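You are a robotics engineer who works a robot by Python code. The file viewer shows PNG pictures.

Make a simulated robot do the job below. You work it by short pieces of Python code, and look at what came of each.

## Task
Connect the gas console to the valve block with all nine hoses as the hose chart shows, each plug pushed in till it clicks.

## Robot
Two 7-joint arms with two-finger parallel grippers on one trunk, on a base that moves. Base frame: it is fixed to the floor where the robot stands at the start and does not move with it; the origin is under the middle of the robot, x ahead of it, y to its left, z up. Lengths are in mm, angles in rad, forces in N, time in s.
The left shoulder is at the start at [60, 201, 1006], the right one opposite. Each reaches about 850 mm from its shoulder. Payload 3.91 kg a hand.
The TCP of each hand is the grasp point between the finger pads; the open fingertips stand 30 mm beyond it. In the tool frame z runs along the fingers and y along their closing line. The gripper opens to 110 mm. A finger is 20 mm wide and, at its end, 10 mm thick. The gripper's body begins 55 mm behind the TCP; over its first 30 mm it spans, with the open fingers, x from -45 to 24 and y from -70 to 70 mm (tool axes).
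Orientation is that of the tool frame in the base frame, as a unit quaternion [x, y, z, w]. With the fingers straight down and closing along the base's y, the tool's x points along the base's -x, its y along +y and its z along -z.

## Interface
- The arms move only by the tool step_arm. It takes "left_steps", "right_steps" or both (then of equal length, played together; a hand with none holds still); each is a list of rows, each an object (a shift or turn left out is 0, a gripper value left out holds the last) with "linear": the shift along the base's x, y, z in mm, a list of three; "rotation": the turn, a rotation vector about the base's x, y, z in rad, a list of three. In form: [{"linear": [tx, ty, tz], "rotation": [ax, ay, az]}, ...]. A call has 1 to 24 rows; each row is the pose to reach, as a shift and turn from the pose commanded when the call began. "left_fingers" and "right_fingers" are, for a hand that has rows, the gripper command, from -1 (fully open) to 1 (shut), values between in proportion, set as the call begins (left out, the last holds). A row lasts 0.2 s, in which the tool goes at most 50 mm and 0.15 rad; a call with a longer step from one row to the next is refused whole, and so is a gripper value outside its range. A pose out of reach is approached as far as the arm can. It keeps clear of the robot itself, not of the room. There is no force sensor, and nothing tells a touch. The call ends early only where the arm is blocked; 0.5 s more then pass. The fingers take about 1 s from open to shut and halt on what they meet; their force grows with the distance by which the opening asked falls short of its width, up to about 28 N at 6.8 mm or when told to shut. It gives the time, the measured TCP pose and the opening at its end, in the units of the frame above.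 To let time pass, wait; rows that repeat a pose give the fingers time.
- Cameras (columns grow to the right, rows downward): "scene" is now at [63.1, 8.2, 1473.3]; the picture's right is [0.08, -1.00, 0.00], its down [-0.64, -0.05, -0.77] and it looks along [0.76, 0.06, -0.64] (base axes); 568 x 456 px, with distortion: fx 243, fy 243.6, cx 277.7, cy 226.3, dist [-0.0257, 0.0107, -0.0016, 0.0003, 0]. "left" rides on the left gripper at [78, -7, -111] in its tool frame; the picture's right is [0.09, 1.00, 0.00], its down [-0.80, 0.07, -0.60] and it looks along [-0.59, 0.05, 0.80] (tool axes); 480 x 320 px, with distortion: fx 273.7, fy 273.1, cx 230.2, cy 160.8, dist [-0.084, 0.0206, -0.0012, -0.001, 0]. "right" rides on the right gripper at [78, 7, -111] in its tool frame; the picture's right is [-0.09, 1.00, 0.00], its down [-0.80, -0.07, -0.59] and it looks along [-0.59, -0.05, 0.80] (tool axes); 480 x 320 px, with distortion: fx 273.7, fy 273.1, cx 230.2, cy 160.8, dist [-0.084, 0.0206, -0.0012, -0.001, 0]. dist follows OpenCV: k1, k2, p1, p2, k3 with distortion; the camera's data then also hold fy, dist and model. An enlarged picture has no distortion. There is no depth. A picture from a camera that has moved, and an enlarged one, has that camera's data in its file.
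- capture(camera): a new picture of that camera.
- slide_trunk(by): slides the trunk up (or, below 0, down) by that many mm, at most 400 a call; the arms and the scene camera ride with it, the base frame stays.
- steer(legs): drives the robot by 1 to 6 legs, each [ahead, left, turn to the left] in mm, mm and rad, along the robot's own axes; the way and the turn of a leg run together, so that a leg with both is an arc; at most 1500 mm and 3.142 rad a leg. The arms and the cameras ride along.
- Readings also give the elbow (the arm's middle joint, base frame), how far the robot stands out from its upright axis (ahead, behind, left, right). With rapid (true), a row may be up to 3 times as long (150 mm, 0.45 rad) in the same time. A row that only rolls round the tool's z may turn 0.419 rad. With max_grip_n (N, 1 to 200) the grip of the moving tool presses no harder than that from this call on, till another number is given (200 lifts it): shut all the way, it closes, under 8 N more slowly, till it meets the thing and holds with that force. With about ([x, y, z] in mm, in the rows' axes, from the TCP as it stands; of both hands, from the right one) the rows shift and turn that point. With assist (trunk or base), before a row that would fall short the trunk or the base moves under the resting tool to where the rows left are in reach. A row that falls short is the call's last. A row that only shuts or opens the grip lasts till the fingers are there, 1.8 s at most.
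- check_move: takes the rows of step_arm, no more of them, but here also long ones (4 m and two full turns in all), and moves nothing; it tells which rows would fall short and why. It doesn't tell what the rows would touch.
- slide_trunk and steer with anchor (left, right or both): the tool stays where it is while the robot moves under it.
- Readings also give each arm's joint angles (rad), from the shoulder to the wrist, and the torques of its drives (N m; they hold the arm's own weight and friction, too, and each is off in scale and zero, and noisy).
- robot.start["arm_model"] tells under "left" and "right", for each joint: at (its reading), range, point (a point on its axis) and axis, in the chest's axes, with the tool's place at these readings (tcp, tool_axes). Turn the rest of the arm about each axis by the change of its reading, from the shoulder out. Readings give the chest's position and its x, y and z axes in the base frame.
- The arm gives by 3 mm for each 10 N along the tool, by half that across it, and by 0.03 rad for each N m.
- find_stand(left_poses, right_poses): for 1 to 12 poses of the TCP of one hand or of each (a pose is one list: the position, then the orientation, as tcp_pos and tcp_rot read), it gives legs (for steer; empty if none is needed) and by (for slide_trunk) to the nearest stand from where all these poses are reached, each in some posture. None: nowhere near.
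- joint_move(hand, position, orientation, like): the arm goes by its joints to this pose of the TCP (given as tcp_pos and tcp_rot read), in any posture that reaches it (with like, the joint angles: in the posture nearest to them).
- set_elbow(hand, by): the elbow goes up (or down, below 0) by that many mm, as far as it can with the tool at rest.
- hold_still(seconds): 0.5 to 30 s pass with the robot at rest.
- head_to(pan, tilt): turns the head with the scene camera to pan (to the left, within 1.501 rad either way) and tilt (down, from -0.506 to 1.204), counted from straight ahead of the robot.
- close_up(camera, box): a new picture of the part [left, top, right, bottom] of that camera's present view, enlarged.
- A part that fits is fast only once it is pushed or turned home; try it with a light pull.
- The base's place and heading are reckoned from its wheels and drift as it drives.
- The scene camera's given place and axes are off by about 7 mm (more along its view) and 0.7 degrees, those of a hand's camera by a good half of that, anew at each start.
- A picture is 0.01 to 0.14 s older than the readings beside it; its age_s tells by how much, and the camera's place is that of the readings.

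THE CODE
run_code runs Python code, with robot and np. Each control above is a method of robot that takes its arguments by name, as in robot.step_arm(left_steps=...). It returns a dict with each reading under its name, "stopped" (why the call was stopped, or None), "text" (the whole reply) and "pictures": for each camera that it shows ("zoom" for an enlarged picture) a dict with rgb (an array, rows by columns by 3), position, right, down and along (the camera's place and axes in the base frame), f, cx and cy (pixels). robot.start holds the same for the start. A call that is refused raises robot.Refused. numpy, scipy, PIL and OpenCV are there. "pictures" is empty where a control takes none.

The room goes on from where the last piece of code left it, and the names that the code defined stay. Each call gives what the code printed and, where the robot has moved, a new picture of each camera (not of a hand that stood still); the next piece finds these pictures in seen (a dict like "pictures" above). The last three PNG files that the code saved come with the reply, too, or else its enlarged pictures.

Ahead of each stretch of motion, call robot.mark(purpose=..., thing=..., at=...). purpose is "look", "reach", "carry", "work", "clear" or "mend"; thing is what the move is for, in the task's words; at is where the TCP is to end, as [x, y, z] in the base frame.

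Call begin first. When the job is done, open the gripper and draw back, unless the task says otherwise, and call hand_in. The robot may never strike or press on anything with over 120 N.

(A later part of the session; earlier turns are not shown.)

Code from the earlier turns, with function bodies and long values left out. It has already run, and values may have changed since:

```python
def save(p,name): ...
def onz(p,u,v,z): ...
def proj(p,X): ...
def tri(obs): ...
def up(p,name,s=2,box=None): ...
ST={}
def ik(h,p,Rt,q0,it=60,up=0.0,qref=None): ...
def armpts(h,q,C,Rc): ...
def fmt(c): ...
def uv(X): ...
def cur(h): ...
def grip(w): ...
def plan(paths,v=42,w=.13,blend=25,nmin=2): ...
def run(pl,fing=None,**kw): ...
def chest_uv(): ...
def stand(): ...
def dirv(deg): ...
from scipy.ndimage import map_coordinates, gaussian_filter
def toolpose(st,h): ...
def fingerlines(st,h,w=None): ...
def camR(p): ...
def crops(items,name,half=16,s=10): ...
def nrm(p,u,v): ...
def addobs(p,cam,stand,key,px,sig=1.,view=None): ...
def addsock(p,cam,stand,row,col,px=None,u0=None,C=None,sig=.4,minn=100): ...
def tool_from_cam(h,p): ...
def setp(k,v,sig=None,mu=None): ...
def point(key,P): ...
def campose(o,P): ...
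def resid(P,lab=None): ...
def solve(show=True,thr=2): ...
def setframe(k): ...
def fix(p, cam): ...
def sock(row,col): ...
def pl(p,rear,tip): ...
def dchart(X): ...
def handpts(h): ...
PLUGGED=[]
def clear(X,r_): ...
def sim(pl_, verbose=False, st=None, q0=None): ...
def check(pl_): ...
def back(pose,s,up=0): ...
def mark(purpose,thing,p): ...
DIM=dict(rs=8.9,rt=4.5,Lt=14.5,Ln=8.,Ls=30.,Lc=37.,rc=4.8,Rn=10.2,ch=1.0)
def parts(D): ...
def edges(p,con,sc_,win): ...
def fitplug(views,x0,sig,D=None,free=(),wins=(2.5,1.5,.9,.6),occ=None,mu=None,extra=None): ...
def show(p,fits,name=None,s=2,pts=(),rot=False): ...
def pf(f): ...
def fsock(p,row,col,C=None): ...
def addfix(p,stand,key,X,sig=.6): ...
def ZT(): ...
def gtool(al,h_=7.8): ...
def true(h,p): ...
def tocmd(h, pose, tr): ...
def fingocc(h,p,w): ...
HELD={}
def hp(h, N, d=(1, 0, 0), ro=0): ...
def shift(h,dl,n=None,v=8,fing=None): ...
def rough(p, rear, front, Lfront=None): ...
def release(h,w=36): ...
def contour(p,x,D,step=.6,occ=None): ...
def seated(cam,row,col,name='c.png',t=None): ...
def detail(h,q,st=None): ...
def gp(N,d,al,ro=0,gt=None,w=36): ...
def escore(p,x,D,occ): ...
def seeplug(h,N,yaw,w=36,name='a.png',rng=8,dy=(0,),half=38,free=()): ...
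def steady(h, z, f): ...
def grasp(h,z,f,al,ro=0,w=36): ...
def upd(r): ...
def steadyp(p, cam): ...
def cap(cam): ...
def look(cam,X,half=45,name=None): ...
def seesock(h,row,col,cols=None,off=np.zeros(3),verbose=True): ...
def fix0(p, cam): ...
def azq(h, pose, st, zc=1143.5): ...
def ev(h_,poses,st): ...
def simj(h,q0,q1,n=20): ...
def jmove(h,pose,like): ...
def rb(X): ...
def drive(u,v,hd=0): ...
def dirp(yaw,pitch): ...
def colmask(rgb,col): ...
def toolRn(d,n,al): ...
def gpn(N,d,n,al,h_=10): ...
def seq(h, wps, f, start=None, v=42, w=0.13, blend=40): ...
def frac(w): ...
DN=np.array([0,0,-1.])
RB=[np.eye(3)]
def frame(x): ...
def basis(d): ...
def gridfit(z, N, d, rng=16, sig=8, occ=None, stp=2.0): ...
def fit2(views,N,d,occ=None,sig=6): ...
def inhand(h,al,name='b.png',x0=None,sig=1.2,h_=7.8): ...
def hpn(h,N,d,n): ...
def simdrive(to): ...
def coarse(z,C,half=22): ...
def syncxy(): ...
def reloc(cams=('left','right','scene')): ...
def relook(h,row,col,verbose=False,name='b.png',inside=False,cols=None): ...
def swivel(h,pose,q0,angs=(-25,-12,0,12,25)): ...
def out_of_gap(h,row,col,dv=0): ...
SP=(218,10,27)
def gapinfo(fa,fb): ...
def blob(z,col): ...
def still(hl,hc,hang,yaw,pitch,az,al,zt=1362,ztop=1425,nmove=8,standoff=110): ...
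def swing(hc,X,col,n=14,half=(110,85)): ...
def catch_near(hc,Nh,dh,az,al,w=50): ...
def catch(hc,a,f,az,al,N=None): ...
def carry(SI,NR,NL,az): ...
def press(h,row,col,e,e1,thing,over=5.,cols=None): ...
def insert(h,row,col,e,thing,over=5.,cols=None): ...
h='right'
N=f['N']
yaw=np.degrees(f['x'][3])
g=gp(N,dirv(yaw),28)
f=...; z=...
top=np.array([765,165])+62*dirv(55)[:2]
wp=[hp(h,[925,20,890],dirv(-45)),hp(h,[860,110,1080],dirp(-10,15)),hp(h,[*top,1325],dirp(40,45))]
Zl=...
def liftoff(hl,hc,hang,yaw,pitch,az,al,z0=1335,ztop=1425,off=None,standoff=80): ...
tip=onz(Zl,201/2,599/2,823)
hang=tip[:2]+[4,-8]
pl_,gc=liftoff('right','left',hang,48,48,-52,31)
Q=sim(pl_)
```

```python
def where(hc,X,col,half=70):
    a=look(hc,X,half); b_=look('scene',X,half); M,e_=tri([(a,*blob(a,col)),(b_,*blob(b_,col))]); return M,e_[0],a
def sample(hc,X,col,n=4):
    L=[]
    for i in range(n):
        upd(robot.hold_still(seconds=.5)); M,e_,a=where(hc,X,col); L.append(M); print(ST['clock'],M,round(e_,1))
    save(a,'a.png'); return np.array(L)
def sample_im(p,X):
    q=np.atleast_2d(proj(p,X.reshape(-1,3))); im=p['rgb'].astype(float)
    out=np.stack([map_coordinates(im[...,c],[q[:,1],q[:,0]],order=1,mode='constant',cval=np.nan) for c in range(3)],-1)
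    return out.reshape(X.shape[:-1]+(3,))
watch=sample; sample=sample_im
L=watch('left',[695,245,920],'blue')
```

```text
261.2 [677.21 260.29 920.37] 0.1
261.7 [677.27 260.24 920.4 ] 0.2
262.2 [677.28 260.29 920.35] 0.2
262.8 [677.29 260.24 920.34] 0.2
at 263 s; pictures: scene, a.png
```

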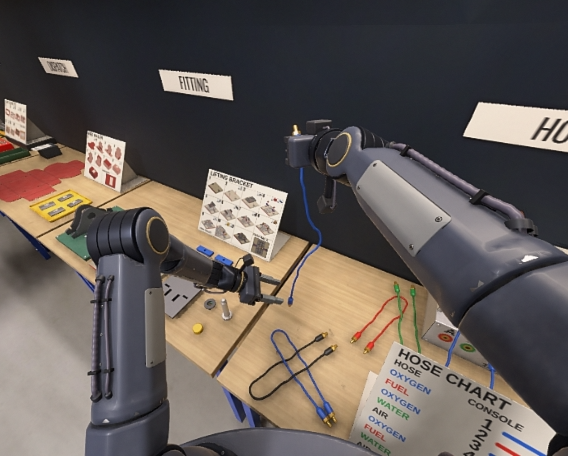

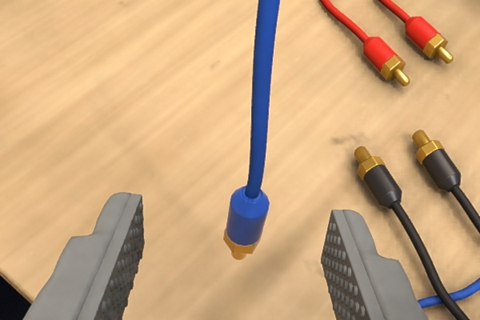

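```python
def hanging(hc,M,w=60):
    a,b_=look(hc,M-[0,0,8],42),look('scene',M-[0,0,8],42); best=None
    for d0 in([0,0,-1],[.2,0,-1],[-.2,0,-1],[0,.2,-1],[0,-.2,-1]):
        d0=np.array(d0)/np.linalg.norm(d0); RB[0]=basis(d0)
        try:
            for s_ in(18,23):
                f=fitplug([a,b_],np.r_[M+s_*d0,0,0,.2],[6,6,6,.3,.3,.5],wins=(4,2.5,1.5,.9,.6),occ=[fingocc(hc,a,w),None])
                if best is None or f['inl']>best['inl']: best=f
        finally: RB[0]=np.eye(3)
    f=fit2([a,b_],best['N'],best['d'],occ=[fingocc(hc,a,w),None]); f['ims'][0].save('a.png'); f['ims'][1].save('b.png'); return a,f
a,f=hanging('left',L[-1]); N1=f['N']
a,f=catch_near('left',f['N'],f['d'],-52,31); print(f['N']-N1)
```

```text
[676.94 262.13 892.59] [-0.01  0.06 -1.  ] 324 383
3 rows: l.chart=314@2 l.con=504@2 l.table=126@2 l.wall=366@0 l.plugs=535@2 l.ik=-0@0 l.lim=92@2 b.arms=203@2
left tcp [646.72 298.83 947.  ] err [ 1.96 -1.88 -1.44] [ 0.04  0.05 -0.01] w 49.6 q [-0.05  0.92 -0.23  1.74  1.26  0.84  0.57] t 263.9
[677.94 262.78 890.37] [-0.01  0.07 -1.  ] 374 386
[ 1.    0.65 -2.22]
at 264 s; pictures: scene, left, a.png, b.png
```

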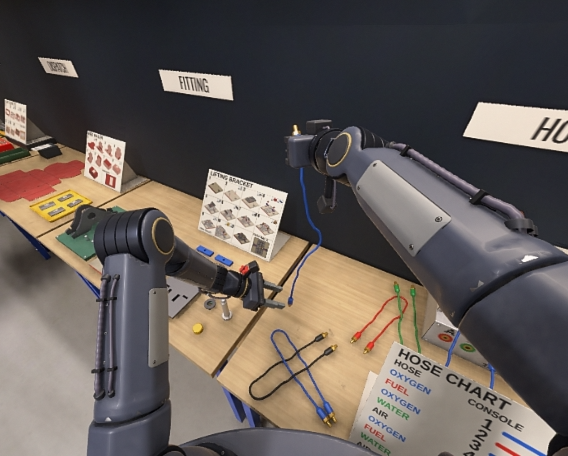

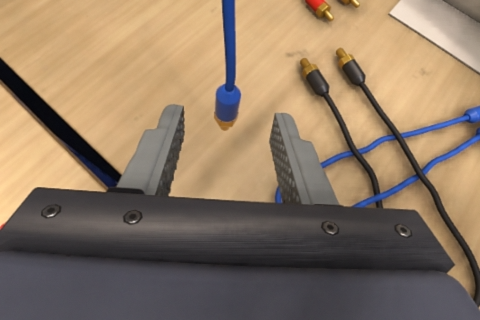

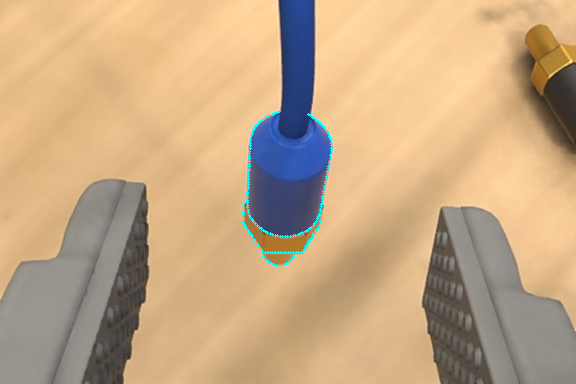

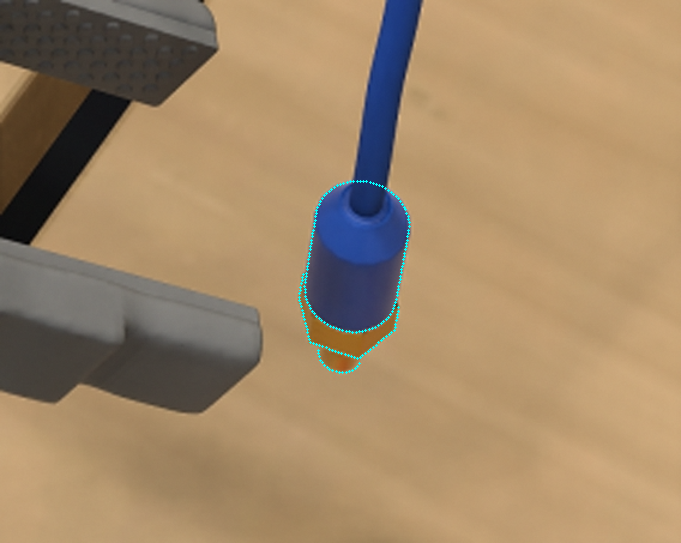

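```python
zi,fi=catch('left',a,f,-52,31)
SI=(205,-380,0)
Nt=HELD['left'][0]
if 14<ST['left_grip_width']<17.5 and np.linalg.norm(Nt-[-17,0,35.5])<4:
    pl_=carry(SI,[780,-480,1140],[780,-140,1140],-52)
    if check(pl_):
        mark('carry','blue oxygen hose to valve block F and console 3',hp('right',sock('b',6))[0]); run(pl_)
        if simdrive(SI)>15:
            drive(*SI); syncxy(); ob=reloc()
            z=look('scene',[680,-320,1050],200); up(z,'a.png',2); print(uv(ST['right_elbow']),uv(ST['left_elbow']))
```

```text
left tcp [667.12 275.6  923.9 ] err [ 1.56 -0.19 -0.81] [ 0.03  0.08 -0.17] w 33.7 q [-0.07  1.01 -0.18  1.69  1.33  0.78  0.53] t 265.1
left tcp [667.   275.86 924.2 ] err [ 1.43  0.06 -0.51] [ 0.03  0.08 -0.17] w 15.6 q [-0.07  1.01 -0.18  1.69  1.33  0.78  0.54] t 266.1
inl 99/107 in hand N [-17.86   0.05  34.44] was [-17.73   0.    35.  ] tilt 31.3 yaw -0.0 | world d [-0.005, 0.062, -0.998]
21 rows: l.chart=295@0 l.con=478@0 l.table=105@0 l.wall=353@0 l.plugs=511@0 l.ik=-0@19 l.lim=72@6 r.chart=176@4 r.con=281@20 r.table=267@4 r.wall=269@20 r.plugs=355@20 r.ik=-0@17 r.lim=64@4 b.arms=171@20
{'left': array([-0.87,  0.44, -1.05,  1.73,  0.17,  0.6 , -0.23]), 'right': array([-1.17,  0.76, -1.19,  1.62,  0.39,  0.75, -0.06])}
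[483, 464, 446, 430, 416, 404, 393, 382, 373, 366, 360, 356, 353, 351, 348, 343, 339, 337, 338, 339, 340]
every row is in reach
left tcp [ 590.52  476.14 1158.9 ] err [ 0.04 -0.21 -1.23] [-0.03 -0.09  0.22] w 15.6 q [-0.77  0.38 -0.88  1.74 -0.03  0.58 -0.07] t 270.7
right tcp [ 749.71  175.4  1160.5 ] err [ 2.58  0.94 -2.31] [-0.08  0.04  0.18] w 15.4 q [-1.2   0.85 -1.32  1.62  0.58  0.8  -0.21] t 270.7
l.chart=107 l.con=71 l.table=267 l.wall=248 l.plugs=119 r.chart=119 r.con=20 r.table=267 r.wall=208 r.plugs=99 legL=43 legR=133
left carried cmd - measured [1.22 0.32 1.83] [ 0.23  0.16 -0.36]
right carried cmd - measured [-0.33 -1.12  1.01] [ 0.12 -0.12 -0.24]
drive None [ 204.58 -376.02    0.49] 273.7
[('l', 'c', 2), ('l', 'c', 3), ('r', 'c', 2), ('r', 'c', 3), ('r', 'c', 4), ('r', 'c', 5), ('s', 'c', 2), ('s', 'c', 3), ('s', 'c', 4), ('s', 'c', 5), ('s', 'c', 6), ('s', 'b', 1), ('s', 'b', 2), ('s', 'b', 4)]
shift [2.27 4.86] turn 0.29 {'left': [-0.3, 0.1, -0.8], 'right': [0.0, -0.5, 0.6], 'scene': [0.2, 0.3, 0.1]} cost 1.0
stand [ 202.57 -377.58    0.2 ]
[ 350.3 -432.9 1432.2] [ 350.46 -149.01 1466.4 ]
at 274 s; pictures: scene, right, left, c.png, a.png
```

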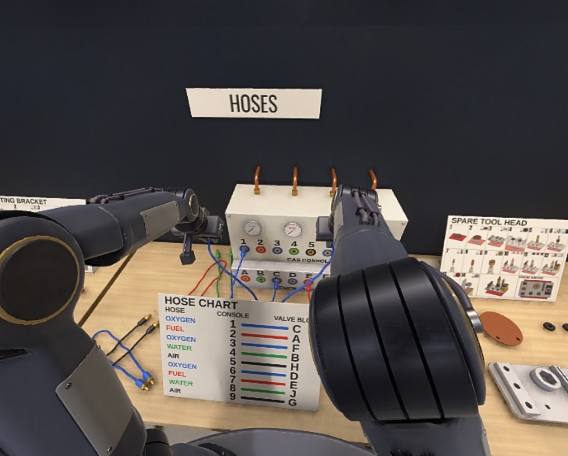

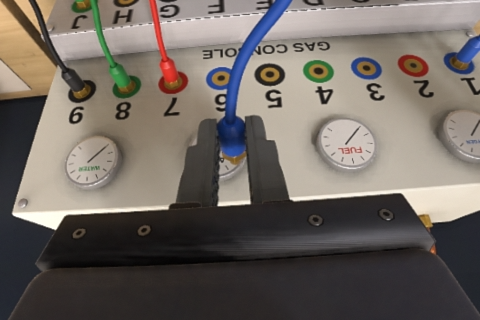

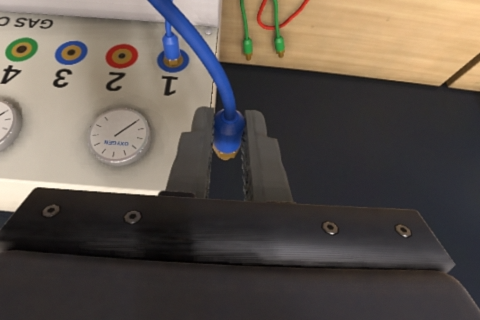

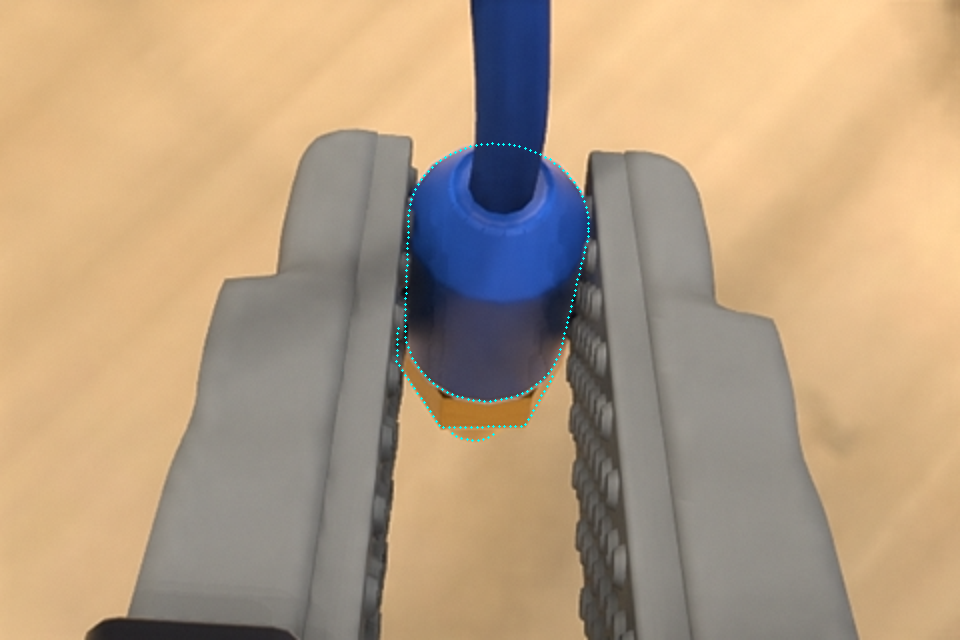

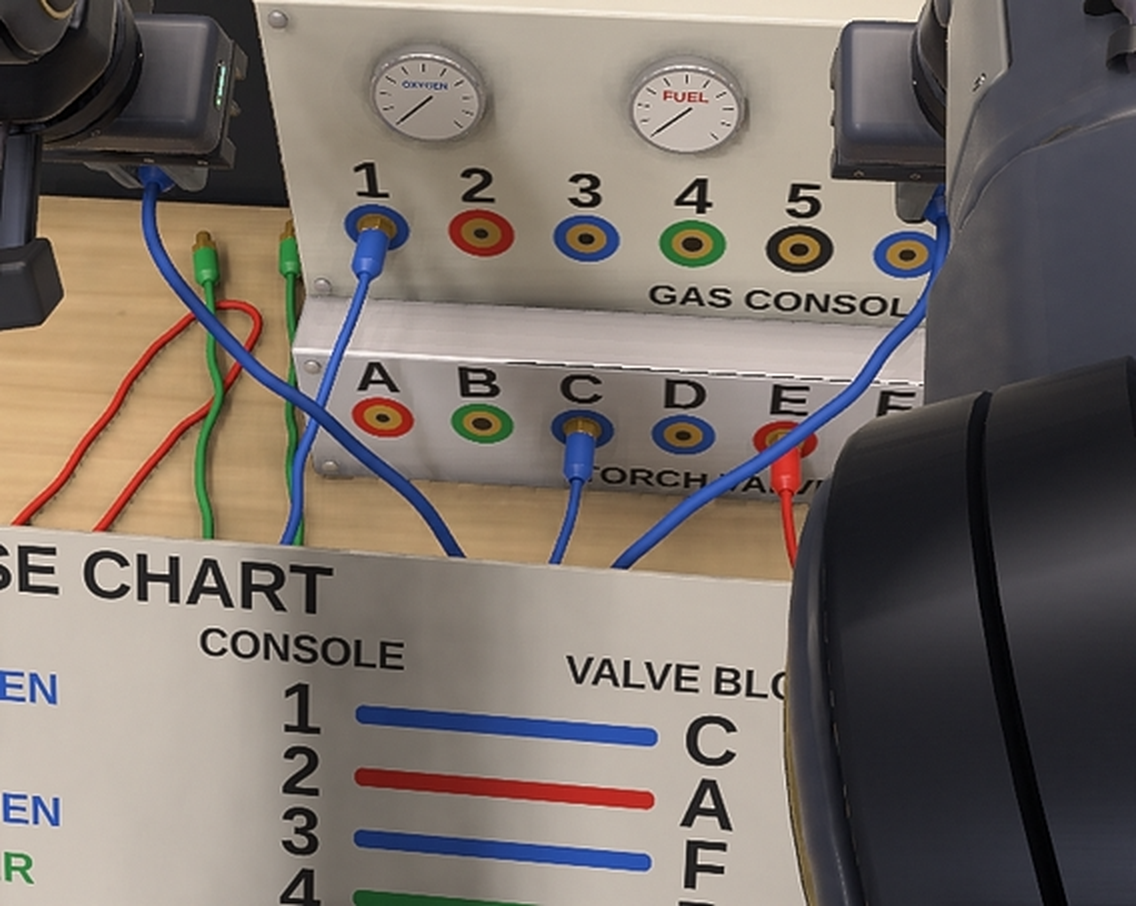

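```python
h='right'; S=sock('b',6); pre=hp(h,S-[24,0,0],ro=10)
pl_=plan({h:[hp(h,[795,-470,1020],dirp(0,-10),ro=8),hp(h,[795,-478,930],dirp(0,-8),ro=10),pre],'left':[hp('left',[800,-195,1100])]},v=35,blend=30); Q=sim(pl_); print(Q[h],detail(h,Q[h])); swivel(h,pre,Q[h])
if check(pl_):
    mark('carry','blue oxygen hose plug to valve block F',hp(h,S)[0]); run({k:v[:5] for k,v in pl_.items()}); print(detail(h,ST['right_joint angles']))
    C,Rc=chest_uv(); q,_=ik(h,Rc.T@(pre[0]-C),Rc.T@pre[1],ST['right_joint angles']); print('predicted',detail(h,q))
    if clear(*armpts(h,q,C,Rc))['chart']>10:
        run({k:v[5:] for k,v in pl_.items()}); print(detail(h,ST['right_joint angles'])); e=relook(h,'b',6,verbose=True)
```

```text
9 rows: l.chart=71@8 l.con=102@8 l.table=268@2 l.wall=269@8 l.plugs=185@8 l.ik=-0@4 l.lim=92@1 r.chart=12@8 r.con=60@8 r.table=108@8 r.wall=252@4 r.plugs=58@6 r.ik=-0@7 r.lim=82@8 b.arms=114@7
[-0.8   1.24 -0.81  1.68  0.53  0.16 -0.1 ] fore1=12 fore0=13 cam=17 wrist=19 | elbow [ 485. -404. 1326.]
  swivel -25 fore1=-1 fore2=8 fore0=8 cam=17 | elbow [ 453. -330. 1267.]
  swivel -12 fore1=7 fore0=11 cam=17 wrist=19 | elbow [ 471. -370. 1305.]
  swivel 0 fore1=14 fore0=14 cam=17 wrist=19 | elbow [ 490. -418. 1332.]
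  swivel 12 fore0=16 cam=17 fore1=18 wrist=19 | elbow [ 508. -468. 1346.]
  swivel 25 cam=17 fore0=18 wrist=19 fore1=22 | elbow [ 526. -524. 1347.]
every row is in reach
right tcp [ 766.79 -468.84 1010.5 ] err [ 0.19  1.08 -0.29] [ 0.17  0.15 -0.15] w 15.4 q [-0.98  1.15 -1.11  1.56  0.64  0.7  -0.2 ] t 276.6
left tcp [ 757.15 -170.44 1137.1 ] err [ 0.67 -0.26  0.52] [-0.23  0.06 -0.12] w 15.6 q [-0.76  0.48 -0.84  1.73  0.02  0.53 -0.02] t 276.6
cam=20 brkt=56 link2=86 link1=88 | elbow [ 436. -386. 1358.]
predicted fore1=10 fore0=12 cam=17 wrist=19 | elbow [ 480. -391. 1319.]
right tcp [ 768.65 -484.84  901.4 ] err [ 1.09 -1.29 -0.68] [ 0.15  0.27 -0.14] w 15.4 q [-0.82  1.25 -0.85  1.69  0.76  0.18 -0.3 ] t 277.9
left tcp [ 767.56 -196.91 1122.  ] err [ 0.72 -1.86  1.87] [-0.25 -0.05  0.08] w 15.6 q [-0.77  0.55 -0.81  1.71  0.04  0.49  0.02] t 277.9
fore1=11 fore0=13 cam=17 wrist=20 | elbow [ 482. -395. 1321.]
   b 4 [ 0.   -0.48 -0.11] 157 0.11 [18.14 11.09]
   b 6 [ 0.   -0.55  0.92] 86 0.23 [17.05 10.37]
   b 8 [ 0.   -0.04 -0.09] 180 0.1 [18.11 11.14]
panel shift [ 0.26 -0.29 -0.18] sd [0.07 0.05 0.06] n 3
inl 109/119 in hand N [-18.39   0.07  35.45] was [-18.02   0.16  35.32] tilt 27.2 yaw -0.2 | world d [1.0, -0.005, 0.007]
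>> tip - socket [-9.94 -1.21 -0.31] nut - socket [-23.94  -1.14  -0.41]  true-cmd [-0.23 -1.   -0.33] | torques [-6.79, -11.38, -2.86, -3.69, -0.07, -0.6, -0.03]
at 278 s; pictures: scene, right, left, b.png
```

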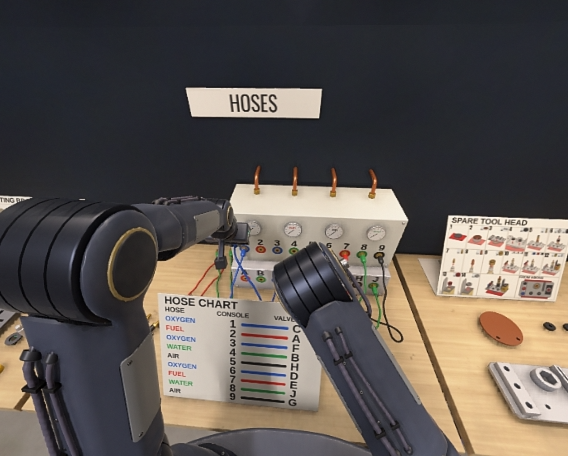

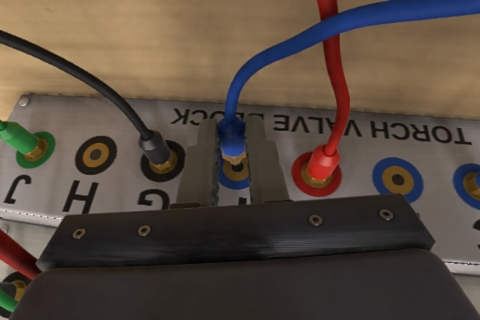

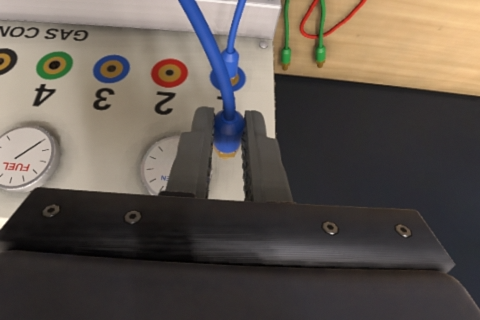

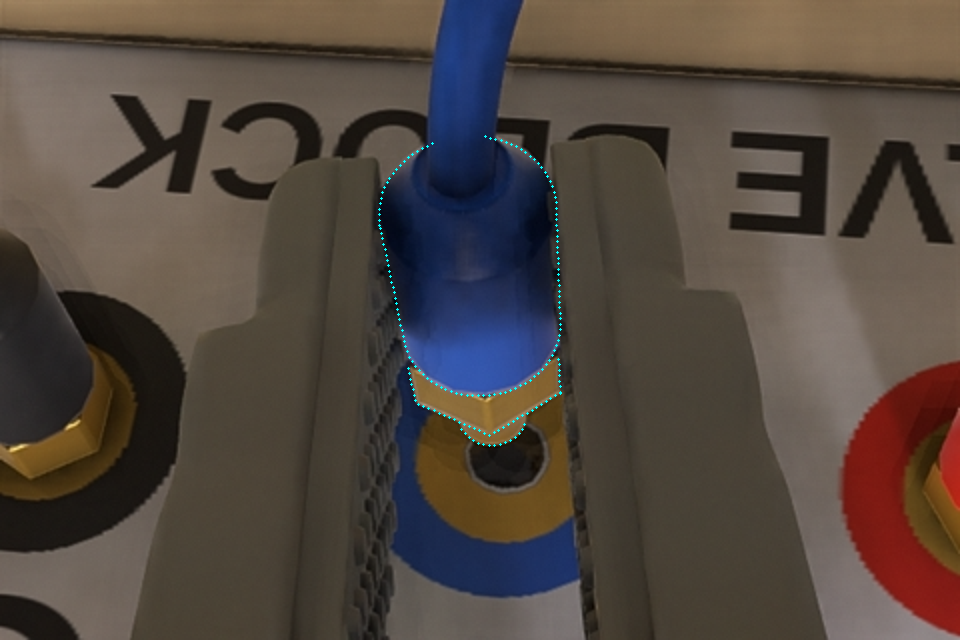

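```python
ok,e3=insert(h,'b',6,e,'blue oxygen hose plug into valve block F')
if ok:
    p,Rm=cur(h)
    wR=[(p+[-6,5,42],Rm),hp(h,[795,-475,1010],dirp(0,-10),ro=8),hp(h,[780,-520,1110],dirp(0,-10)),hp(h,[730,-600,1160],dirp(-5,0))]
    S=sock('c',3); pre=hp('left',S-[26,0,0])
    A=seq('right',wR,frac([.5]+[1]*10+[.6,.3]),blend=30); B=seq('left',[(pre[0]+[-22,8,45],pre[1]),pre],frac([0]*4+[.4]+[1]*6+[.6,.3]),blend=30)
    pl_={'right':A,'left':B}; Q=sim(pl_); print(Q); okc=check(pl_)
```

```text
right tcp [ 780.22 -482.6   900.8 ] err [-2.28 -0.26 -1.59] [ 0.11  0.51 -0.31] w 15.4 q [-0.81  1.28 -0.88  1.63  0.75  0.23 -0.28] t 279.4
panel shift [-0.05  0.31  0.36] sd [0.07 0.05 0.06] n 3
inl 102/106 in hand N [-18.87  -0.    35.45] was [-18.39   0.07  35.45] tilt 25.3 yaw -0.4 | world d [0.999, -0.006, 0.036]
>> tip - socket [2.53 0.17 0.91] nut - socket [-11.46   0.24   0.41] gap if on axis -10.62 (ray 1.0) true-cmd [-2.99 -0.7   0.09] | torques [-7.37, -11.38, -3.08, -6.15, 0.11, -1.48, -0.06]
right tcp [ 789.13 -483.46  901.7 ] err [-7.37 -1.13 -0.69] [ 0.04  0.98 -0.25] w 15.4 q [-0.81  1.32 -0.92  1.58  0.83  0.29 -0.33] t 280.6
panel shift [-0.9   1.28  0.68] sd [0.07 0.05 0.06] n 3
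inl 101/106 in hand N [-19.11  -0.04  35.7 ] was [-18.87  -0.    35.45] tilt 25.2 yaw -0.3 | world d [1.0, -0.001, 0.027]
>> tip - socket [11.92  0.14  0.75] nut - socket [-2.07  0.16  0.36] gap if on axis -1.36 (ray 0.8) true-cmd [-7.69 -0.8   0.52] | torques [-6.87, -12.6, -3.91, -11.11, 0.4, -3.71, -0.08]
right tcp [ 791.89 -482.83  901.8 ] err [-7.12 -0.49 -0.59] [ 0.11  1.34 -0.29] w 15.5 q [-0.81  1.33 -0.93  1.57  0.83  0.3  -0.33] t 281.7
panel shift [1.   1.21 1.35] sd [0.07 0.05 0.06] n 3
inl 104/107 in hand N [-19.11  -0.05  35.79] was [-19.11  -0.04  35.7 ] tilt 25.1 yaw -0.3 | world d [1.0, -0.0, 0.022]
>> tip - socket [12.74  0.1   0.54] nut - socket [-1.26  0.1   0.22] gap if on axis -0.82 (ray 0.5) true-cmd [-9.3  -0.84  0.63] | torques [-5.33, -13.65, -5.3, -12.57, 0.43, -5.22, -0.12]
right tcp [ 790.06 -482.62  902.4 ] err [ 3.43 -0.28  0.01] [ 0.14 -0.31  0.04] w 15.4 q [-0.81  1.31 -0.9   1.61  0.83  0.24 -0.35] t 282.6
panel shift [ 0.94  0.43 -0.06] sd [0.07 0.05 0.06] n 3
inl 99/106 in hand N [-18.78  -0.07  35.98] was [-19.11  -0.05  35.79] tilt 27.1 yaw -0.5 | world d [1.0, -0.008, 0.024]
>> tip - socket [12.56  0.    0.61] nut - socket [-1.44  0.12  0.28] gap if on axis -0.85 (ray 0.7) true-cmd [ 2.3  -0.82 -0.16] | torques [-8.05, -10.99, -0.95, -1.48, 0.06, 0.92, -0.13]
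HOLDS push lag [-9.07  0.15  0.96] pull lag [2.53 0.18 0.17]
right largest step 0.73
left largest step 0.56
13 rows: l.chart=29@9 l.con=41@12 l.table=229@12 l.wall=231@12 l.plugs=87@12 l.ik=-0@12 l.lim=93@4 r.chart=21@3 r.con=53@0 r.table=123@0 r.wall=247@0 r.plugs=46@0 r.ik=-0@7 r.lim=78@0 b.arms=94@2
{'left': array([-0.76,  0.95, -0.68,  1.58,  0.1 ,  0.32,  0.25]), 'right': array([-1.24,  0.49, -1.39,  1.79,  0.19,  0.74, -0.1 ])}
every row is in reach
at 283 s; pictures: scene, right, b.png
```

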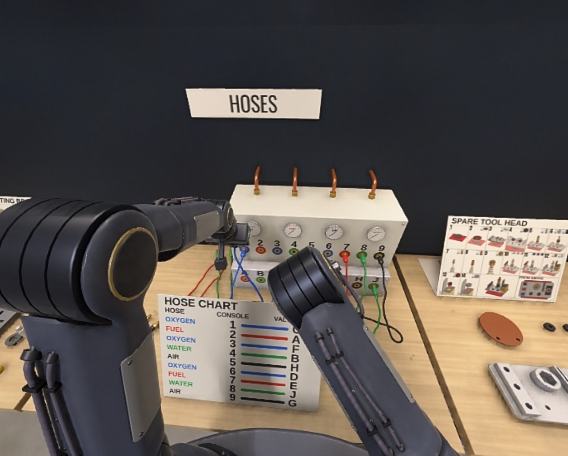

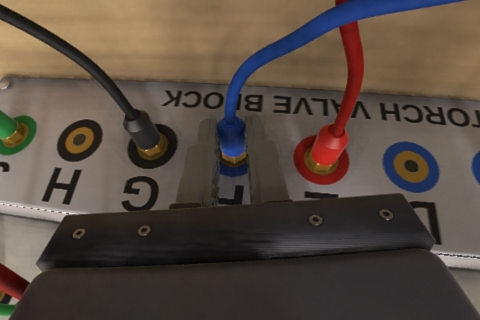

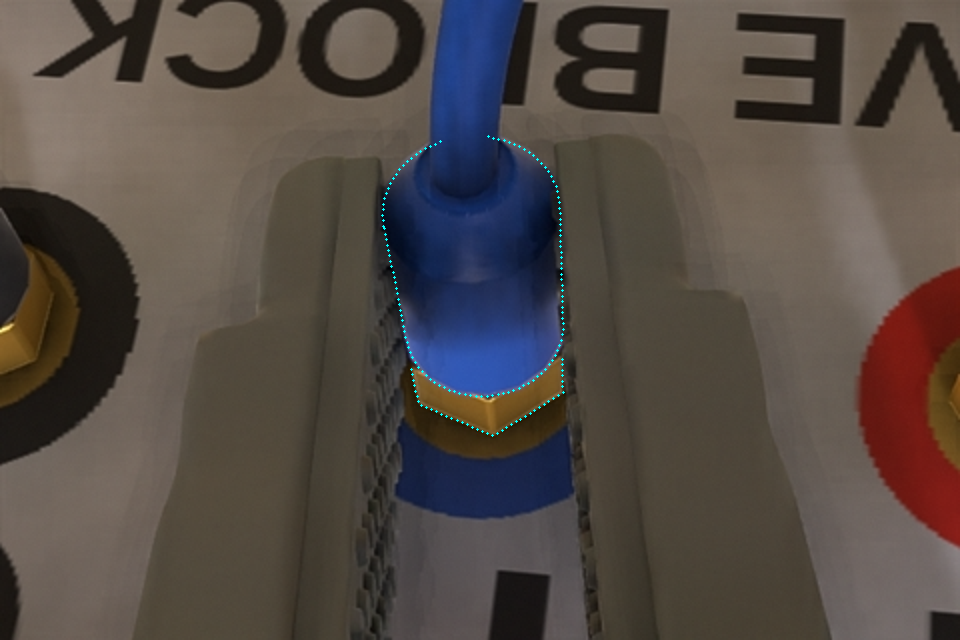

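```python
mark('clear','blue oxygen hose plug in F',wR[-1][0]); release('right',36)
mark('carry','blue oxygen hose plug to console 3',hp('left',sock('c',3))[0]); run(pl_)
e=relook('left','c',3,verbose=True)
print(e)
```

```text
right tcp [ 785.89 -481.81  901.  ] err [-0.74  0.53 -1.39] [-0.03  0.05 -0.03] w 36.2 q [-0.82  1.31 -0.9   1.61  0.83  0.24 -0.34] t 283.9
right tcp [ 697.55 -598.1  1183.  ] err [ 0.54 -1.06 -0.46] [-0.11  0.12  0.15] w 36.2 q [-1.26  0.64 -1.54  1.78  0.46  0.8  -0.32] t 287.5
left tcp [ 805.08 -314.05 1015.3 ] err [ 0.   -1.28  0.24] [-0.09  0.06 -0.02] w 15.6 q [-0.78  0.95 -0.7   1.58  0.14  0.33  0.22] t 287.5
   c 2 [ 0.    0.26 -0.93] 164 0.1 [18.19 11.18]
   c 3 [ 0.    0.32 -0.42] 84 0.2 [17.64 10.88]
   c 4 [ 0.    0.19 -0.8 ] 180 0.1 [18.17 11.14]
   c 5 [ 0.    0.33 -0.73] 180 0.1 [18.14 11.12]
panel shift [-0.16  0.31 -0.72] sd [0.09 0.04 0.05] n 4
inl 97/114 in hand N [-17.96   0.19  34.33] was [-17.86   0.05  34.44] tilt 31.5 yaw 0.5 | world d [1.0, 0.008, -0.003]
>> tip - socket [-12.47  -1.08   2.22] nut - socket [-26.47  -1.19   2.25]  true-cmd [-0.5  -1.27  2.1 ] | torques [-4.35, -13.17, -0.97, -5.06, 0.08, -0.68, -0.02]
{'n': array([-26.47,  -1.19,   2.25]), 'd': array([ 1.  ,  0.01, -0.  ]), 'lag': array([-0.5 , -1.27,  2.1 ]), 'tip': array([-12.47,  -1.08,   2.22]), 't': array([-0.16,  0.31, -0.72]), 'gap': np.float64(-21.560924921681615)}
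at 288 s; pictures: scene, right, left, b.png
```

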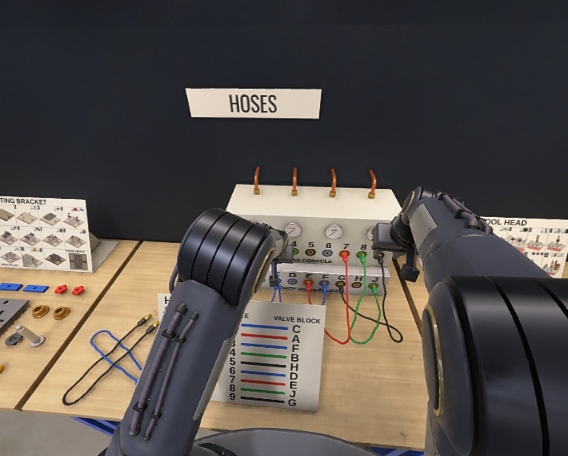

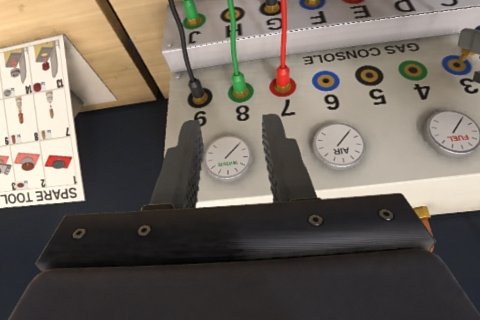

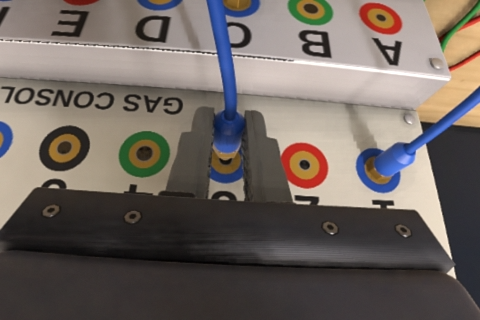

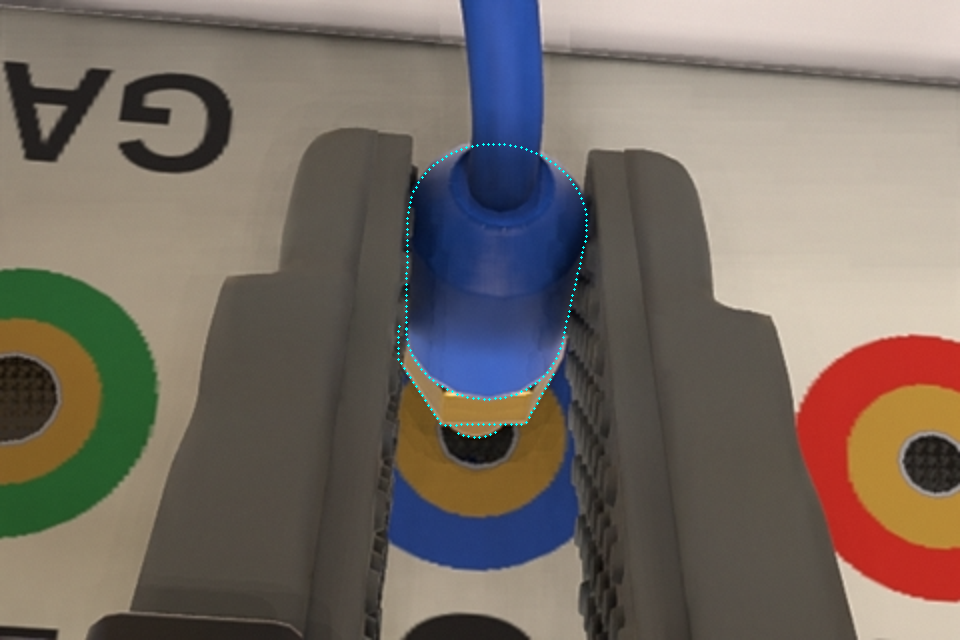

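```python
ok,e3=insert('left','c',3,e,'blue oxygen hose plug into console 3')
print(ok,PLUGGED)
```

```text
left tcp [ 821.16 -312.85 1013.6 ] err [-1.39 -1.15  0.76] [-0.23  0.09  0.06] w 15.6 q [-0.74  0.98 -0.68  1.51  0.14  0.36  0.21] t 288.6
panel shift [-0.5  -0.87 -0.56] sd [0.09 0.04 0.05] n 4
inl 91/105 in hand N [-17.96   0.15  34.2 ] was [-17.96   0.19  34.33] tilt 31.1 yaw 0.4 | world d [1.0, 0.008, 0.006]
>> tip - socket [ 3.17 -0.13  0.3 ] nut - socket [-10.83  -0.24   0.22] gap if on axis -10.33 (ray 0.6) true-cmd [-2.28 -1.39  2.15] | torques [-4.69, -12.72, -1.2, -6.08, 0.16, -1.09, 0.05]
left tcp [ 830.98 -313.5  1013.4 ] err [-5.56 -1.81  0.56] [-0.15  0.55  0.06] w 15.6 q [-0.71  1.   -0.67  1.45  0.14  0.4   0.2 ] t 289.7
panel shift [ 0.5  -1.12 -0.46] sd [0.09 0.05 0.06] n 4
inl 90/106 in hand N [-17.87   0.13  34.1 ] was [-17.96   0.15  34.2 ] tilt 31.2 yaw 0.4 | world d [1.0, 0.007, -0.007]
>> tip - socket [12.89 -0.06  0.21] nut - socket [-1.11 -0.15  0.31] gap if on axis -0.46 (ray 0.7) true-cmd [-6.25 -1.19  2.5 ] | torques [-2.74, -12.65, -2.73, -9.4, 0.01, -2.77, 0.07]
left tcp [ 830.61 -313.37 1012.9 ] err [ 3.11 -1.68  0.06] [-0.26 -0.28 -0.04] w 15.6 q [-0.72  0.99 -0.67  1.48  0.14  0.36  0.21] t 290.4
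panel shift [ 0.2  -0.78  0.09] sd [0.08 0.04 0.05] n 4
inl 93/106 in hand N [-17.83   0.12  34.06] was [-17.87   0.13  34.1 ] tilt 31.5 yaw 0.3 | world d [1.0, 0.004, 0.004]
>> tip - socket [12.76 -0.07  0.34] nut - socket [-1.24 -0.13  0.28] gap if on axis -0.62 (ray 0.7) true-cmd [ 2.43 -1.1   1.98] | torques [-4.53, -12.1, -1.29, -4.04, 0.07, -0.07, 0.13]
HOLDS push lag [-5.74  0.08  0.4 ] pull lag [ 2.93  0.17 -0.13]
True [('b', 7), ('c', 9), ('b', 9), ('c', 8), ('c', 7), ('b', 5), ('b', 3), ('c', 1), ('b', 6), ('c', 3)]
at 290 s; pictures: scene, left, b.png
```

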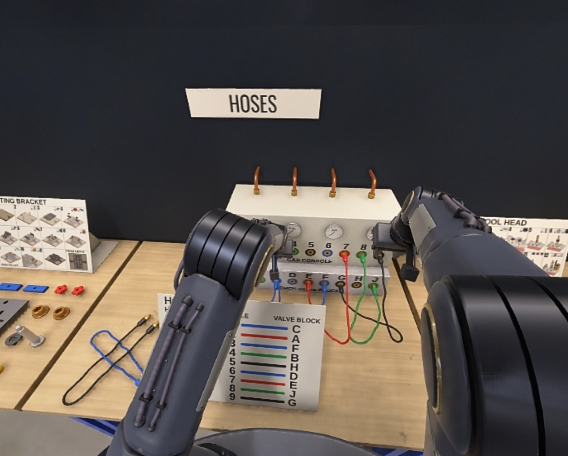

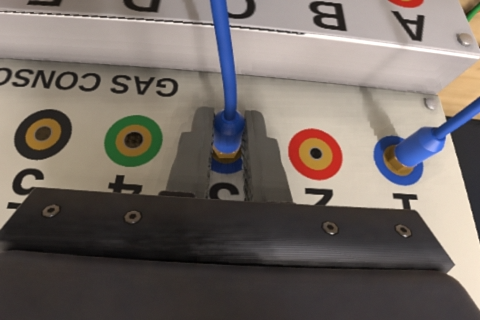

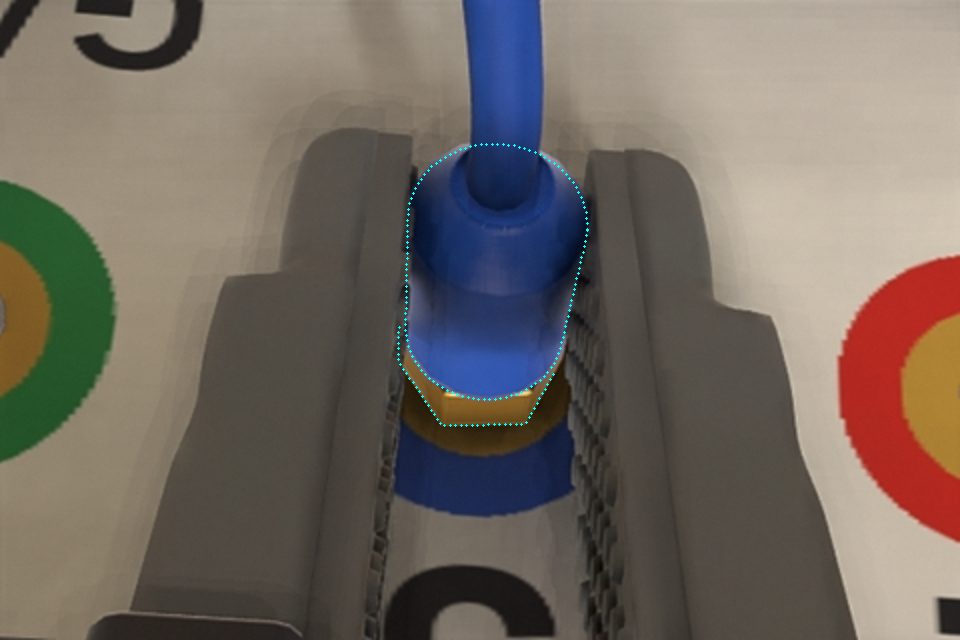

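```python
import inspect
print(DIM,HELD,SP,stand())
```

```text
save (p, name)
ray (p, u, v)
onz (p, u, v, z)
onplane (p, u, v, p0, n)
proj (p, X)
tri (obs)
up (p, name, s=2, box=None)
T (u, v, z=818)
upd (r)
zoom (box, name, cam='scene')
uv (X)
xy (U)
rod (a, t)
fk (h, q)
chest (st=None)
boxedges (lo, hi)
overlay (p, h, st, name, s=3, box=None)
pl (p, rear, tip)
plen (p, pts, z=822)
toolR (d, al, ro=0)
ik (h, p, Rt, q0, it=60, up=0.0, qref=None)
grid (lo, hi, n)
handpts (h)
armpts (h, q, C, Rc)
dbox (X, lo, hi)
dseg2 (Y, a, b)
dchart (X)
clear (X, r_)
Rz (a)
test (h, G, d, al, ro, stand, zc=1143.5, q0=None, gz=25)
fmt (c)
Rxy (Ru)
meas (h)
resync ()
cur (h)
curm (h)
grip (w)
dense (start, wps, blend=25)
plan (paths, v=42, w=0.13, blend=25, nmin=2)
torows (h, seq)
run (pl, fing=None, **kw)
chest_uv ()
stand ()
drive (u, v, hd=0)
from_stand (pose, st_to)
gpose (G, d, al, ro=0, gz=25)
dirv (deg)
least_squares (fun, x0, jac='2-point', bounds=(-inf, inf), method='trf', ftol=1e-08, xtol=1e-08, gtol=1e-08, x_scale=None, loss='linear', f_scale=1.0, diff_step=None, tr_solver=None, tr_options=None, jac_sparsity=None, max_nfev=None, verbose=0, args=(), kwargs=None, callback=None, workers=None)
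map_coordinates (input, coordinates, output=None, order=3, mode='constant', cval=0.0, prefilter=True)
gaussian_filter (input, sigma, order=0, output=None, mode='reflect', cval=0.0, truncate=4.0, *, radius=None, axes=None)
sample (p, X)
rectify (p, C, e1, e2, half=25, res=0.25)
findsock (p, C, th=None, rad=None, win=(4, 2, 1.2), dbg=False)
toolpose (st, h)
draw (p, name, s, pts=(), lines=(), box=None, rot=False)
fingerlines (st, h, w=None)
camR (p)
crops (items, name, half=16, s=10)
nrm (p, u, v)
addobs (p, cam, stand, key, px, sig=1.0, view=None)
addsock (p, cam, stand, row, col, px=None, u0=None, C=None, sig=0.4, minn=100)
tool_from_cam (h, p)
setp (k, v, sig=None, mu=None)
point (key, P)
campose (o, P)
resid (P, lab=None)
solve (show=True, thr=2)
setframe (k)
fix (p, cam)
sock (row, col)
ZT ()
look (cam, X, half=45, name=None)
sim (pl_, verbose=False, st=None, q0=None)
check (pl_)
gtool (al, h_=7.8)
gp (N, d, al, ro=0, gt=None, w=36)
back (pose, s, up=0)
mark (purpose, thing, p)
frame (x)
parts (D)
contour (p, x, D, step=0.6, occ=None)
edges (p, con, sc_, win)
fitplug (views, x0, sig, D=None, free=(), wins=(2.5, 1.5, 0.9, 0.6), occ=None, mu=None, extra=None)
show (p, fits, name=None, s=2, pts=(), rot=False)
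pf (f)
fsock (p, row, col, C=None)
addfix (p, stand, key, X, sig=0.6)
true (h, p)
tocmd (h, pose, tr)
fingocc (h, p, w)
seeplug (h, N, yaw, w=36, name='a.png', rng=8, dy=(0,), half=38, free=())
grasp (h, z, f, al, ro=0, w=36)
inhand (h, al, name='b.png', x0=None, sig=1.2, h_=7.8)
hp (h, N, d=(1, 0, 0), ro=0)
seesock (h, row, col, cols=None, off=array([0., 0., 0.]), verbose=True)
shift (h, dl, n=None, v=8, fing=None)
relook (h, row, col, verbose=False, name='b.png', inside=False, cols=None)
rough (p, rear, front, Lfront=None)
release (h, w=36)
seated (cam, row, col, name='c.png', t=None)
insert (h, row, col, e, thing, over=5.0, cols=None)
press (h, row, col, e, e1, thing, over=5.0, cols=None)
detail (h, q, st=None)
escore (p, x, D, occ)
steady (h, z, f)
steadyp (p, cam)
cap (cam)
fix0 (p, cam)
azq (h, pose, st, zc=1143.5)
ev (h_, poses, st)
simj (h, q0, q1, n=20)
jmove (h, pose, like)
rb (X)
dirp (yaw, pitch)
colmask (rgb, col)
toolRn (d, n, al)
gpn (N, d, n, al, h_=10)
seq (h, wps, f, start=None, v=42, w=0.13, blend=40)
frac (w)
basis (d)
gridfit (z, N, d, rng=16, sig=8, occ=None, stp=2.0)
fit2 (views, N, d, occ=None, sig=6)
hpn (h, N, d, n)
simdrive (to)
fftconvolve (in1, in2, mode='full', axes=None)
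coarse (z, C, half=22)
syncxy ()
reloc (cams=('left', 'right', 'scene'))
swivel (h, pose, q0, angs=(-25, -12, 0, 12, 25))
out_of_gap (h, row, col, dv=0)
gapinfo (fa, fb)
blob (z, col)
still (hl, hc, hang, yaw, pitch, az, al, zt=1362, ztop=1425, nmove=8, standoff=110)
swing (hc, X, col, n=14, half=(110, 85))
catch_near (hc, Nh, dh, az, al, w=50)
catch (hc, a, f, az, al, N=None)
carry (SI, NR, NL, az)
where (hc, X, col, half=70)
sample_im (p, X)
watch (hc, X, col, n=4)
hanging (hc, M, w=60)
{'rs': 8.25, 'rt': 4.0, 'Lt': 14.0, 'Ln': 7.85, 'Ls': 29.9, 'Lc': 36.5, 'rc': 3.8, 'Rn': 9.0, 'ch': 1.0} {'right': (array([-18.78,  -0.07,  35.98]), array([-0.89, -0.01,  0.46])), 'left': (array([-17.83,   0.12,  34.06]), array([-0.85,  0.01,  0.52]))} (218, 10, 27) [ 202.92 -377.49    0.2 ]
at 290 s; pictures: none, as the robot has not moved
```

```python
p=cap('scene'); z=look('scene',[600,130,829],260,'a.png')
print(cur('left')[0],cur('right')[0])
```

```text
[ 827.5  -311.69 1012.84] [ 697.01 -597.04 1183.46]
at 290 s; pictures: a.png
```

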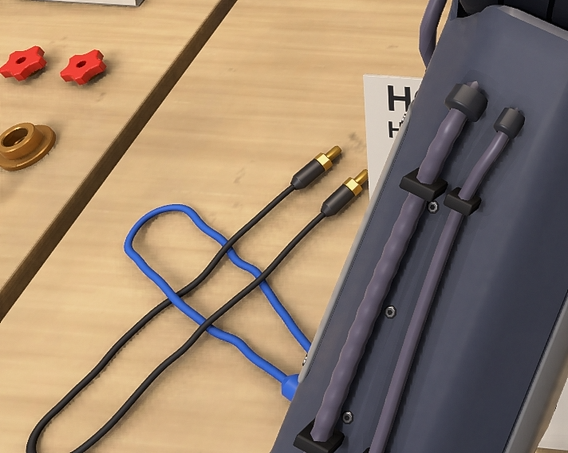

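```python
DIM['rt']=4.5
for nm,px in dict(under=(178,297),over1=(228,245),over2=(262,275),over3=(207,325),U=(32,450),bU=(150,212)).items(): print(nm,onz(z,*px,824))
N1,y1=rough(z,(292,187),(335,151)); N2,y2=rough(z,(323,213),(363,175)); print(N1,y1,N2,y2)
z1,f1=seeplug('scene',N1,y1,name='b.png'); z2,f2=seeplug('scene',N2,y2,name='c.png')
for al in (28,31):
    g=gp(f2['N'],f2['d'],al); b=azq('right',g,SP); print(al,b[0],b[1],b[2],fmt(b[3]))
```

```text
under [536.26 196.14 824.  ]
over1 [583.4  178.42 824.  ]
over2 [559.88 131.88 824.  ]
over3 [516.2  156.48 824.  ]
U [419.45 239.2  824.  ]
bU [607.96 271.75 824.  ]
[671.15 126.65 829.  ] -30.540060932055002 [649.4   85.36 829.  ] -27.224458973966886
N [671.04 126.   829.01] yaw/pitch/roll [-29.34  -1.9   -0.83] inl 214/266 sd [0.14 0.15 0.2 ] [0.56 0.67]
N [648.09  84.68 829.02] yaw/pitch/roll [-27.48  -0.04  -2.26] inl 198/254 sd [0.14 0.14 0.2 ] [0.55 0.69]
28 29.71599506759741 [-0.78  1.18 -0.38  2.   -1.21  0.45  2.7 ] 351.8148271981032 chart=74 con=304 table=70 wall=397 plugs=340
31 21.60236455472795 [-0.78  1.2  -0.35  2.   -1.27  0.53  2.79] 353.21150201692456 chart=76 con=309 table=66 wall=401 plugs=345
at 290 s; pictures: b.png, c.png
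```

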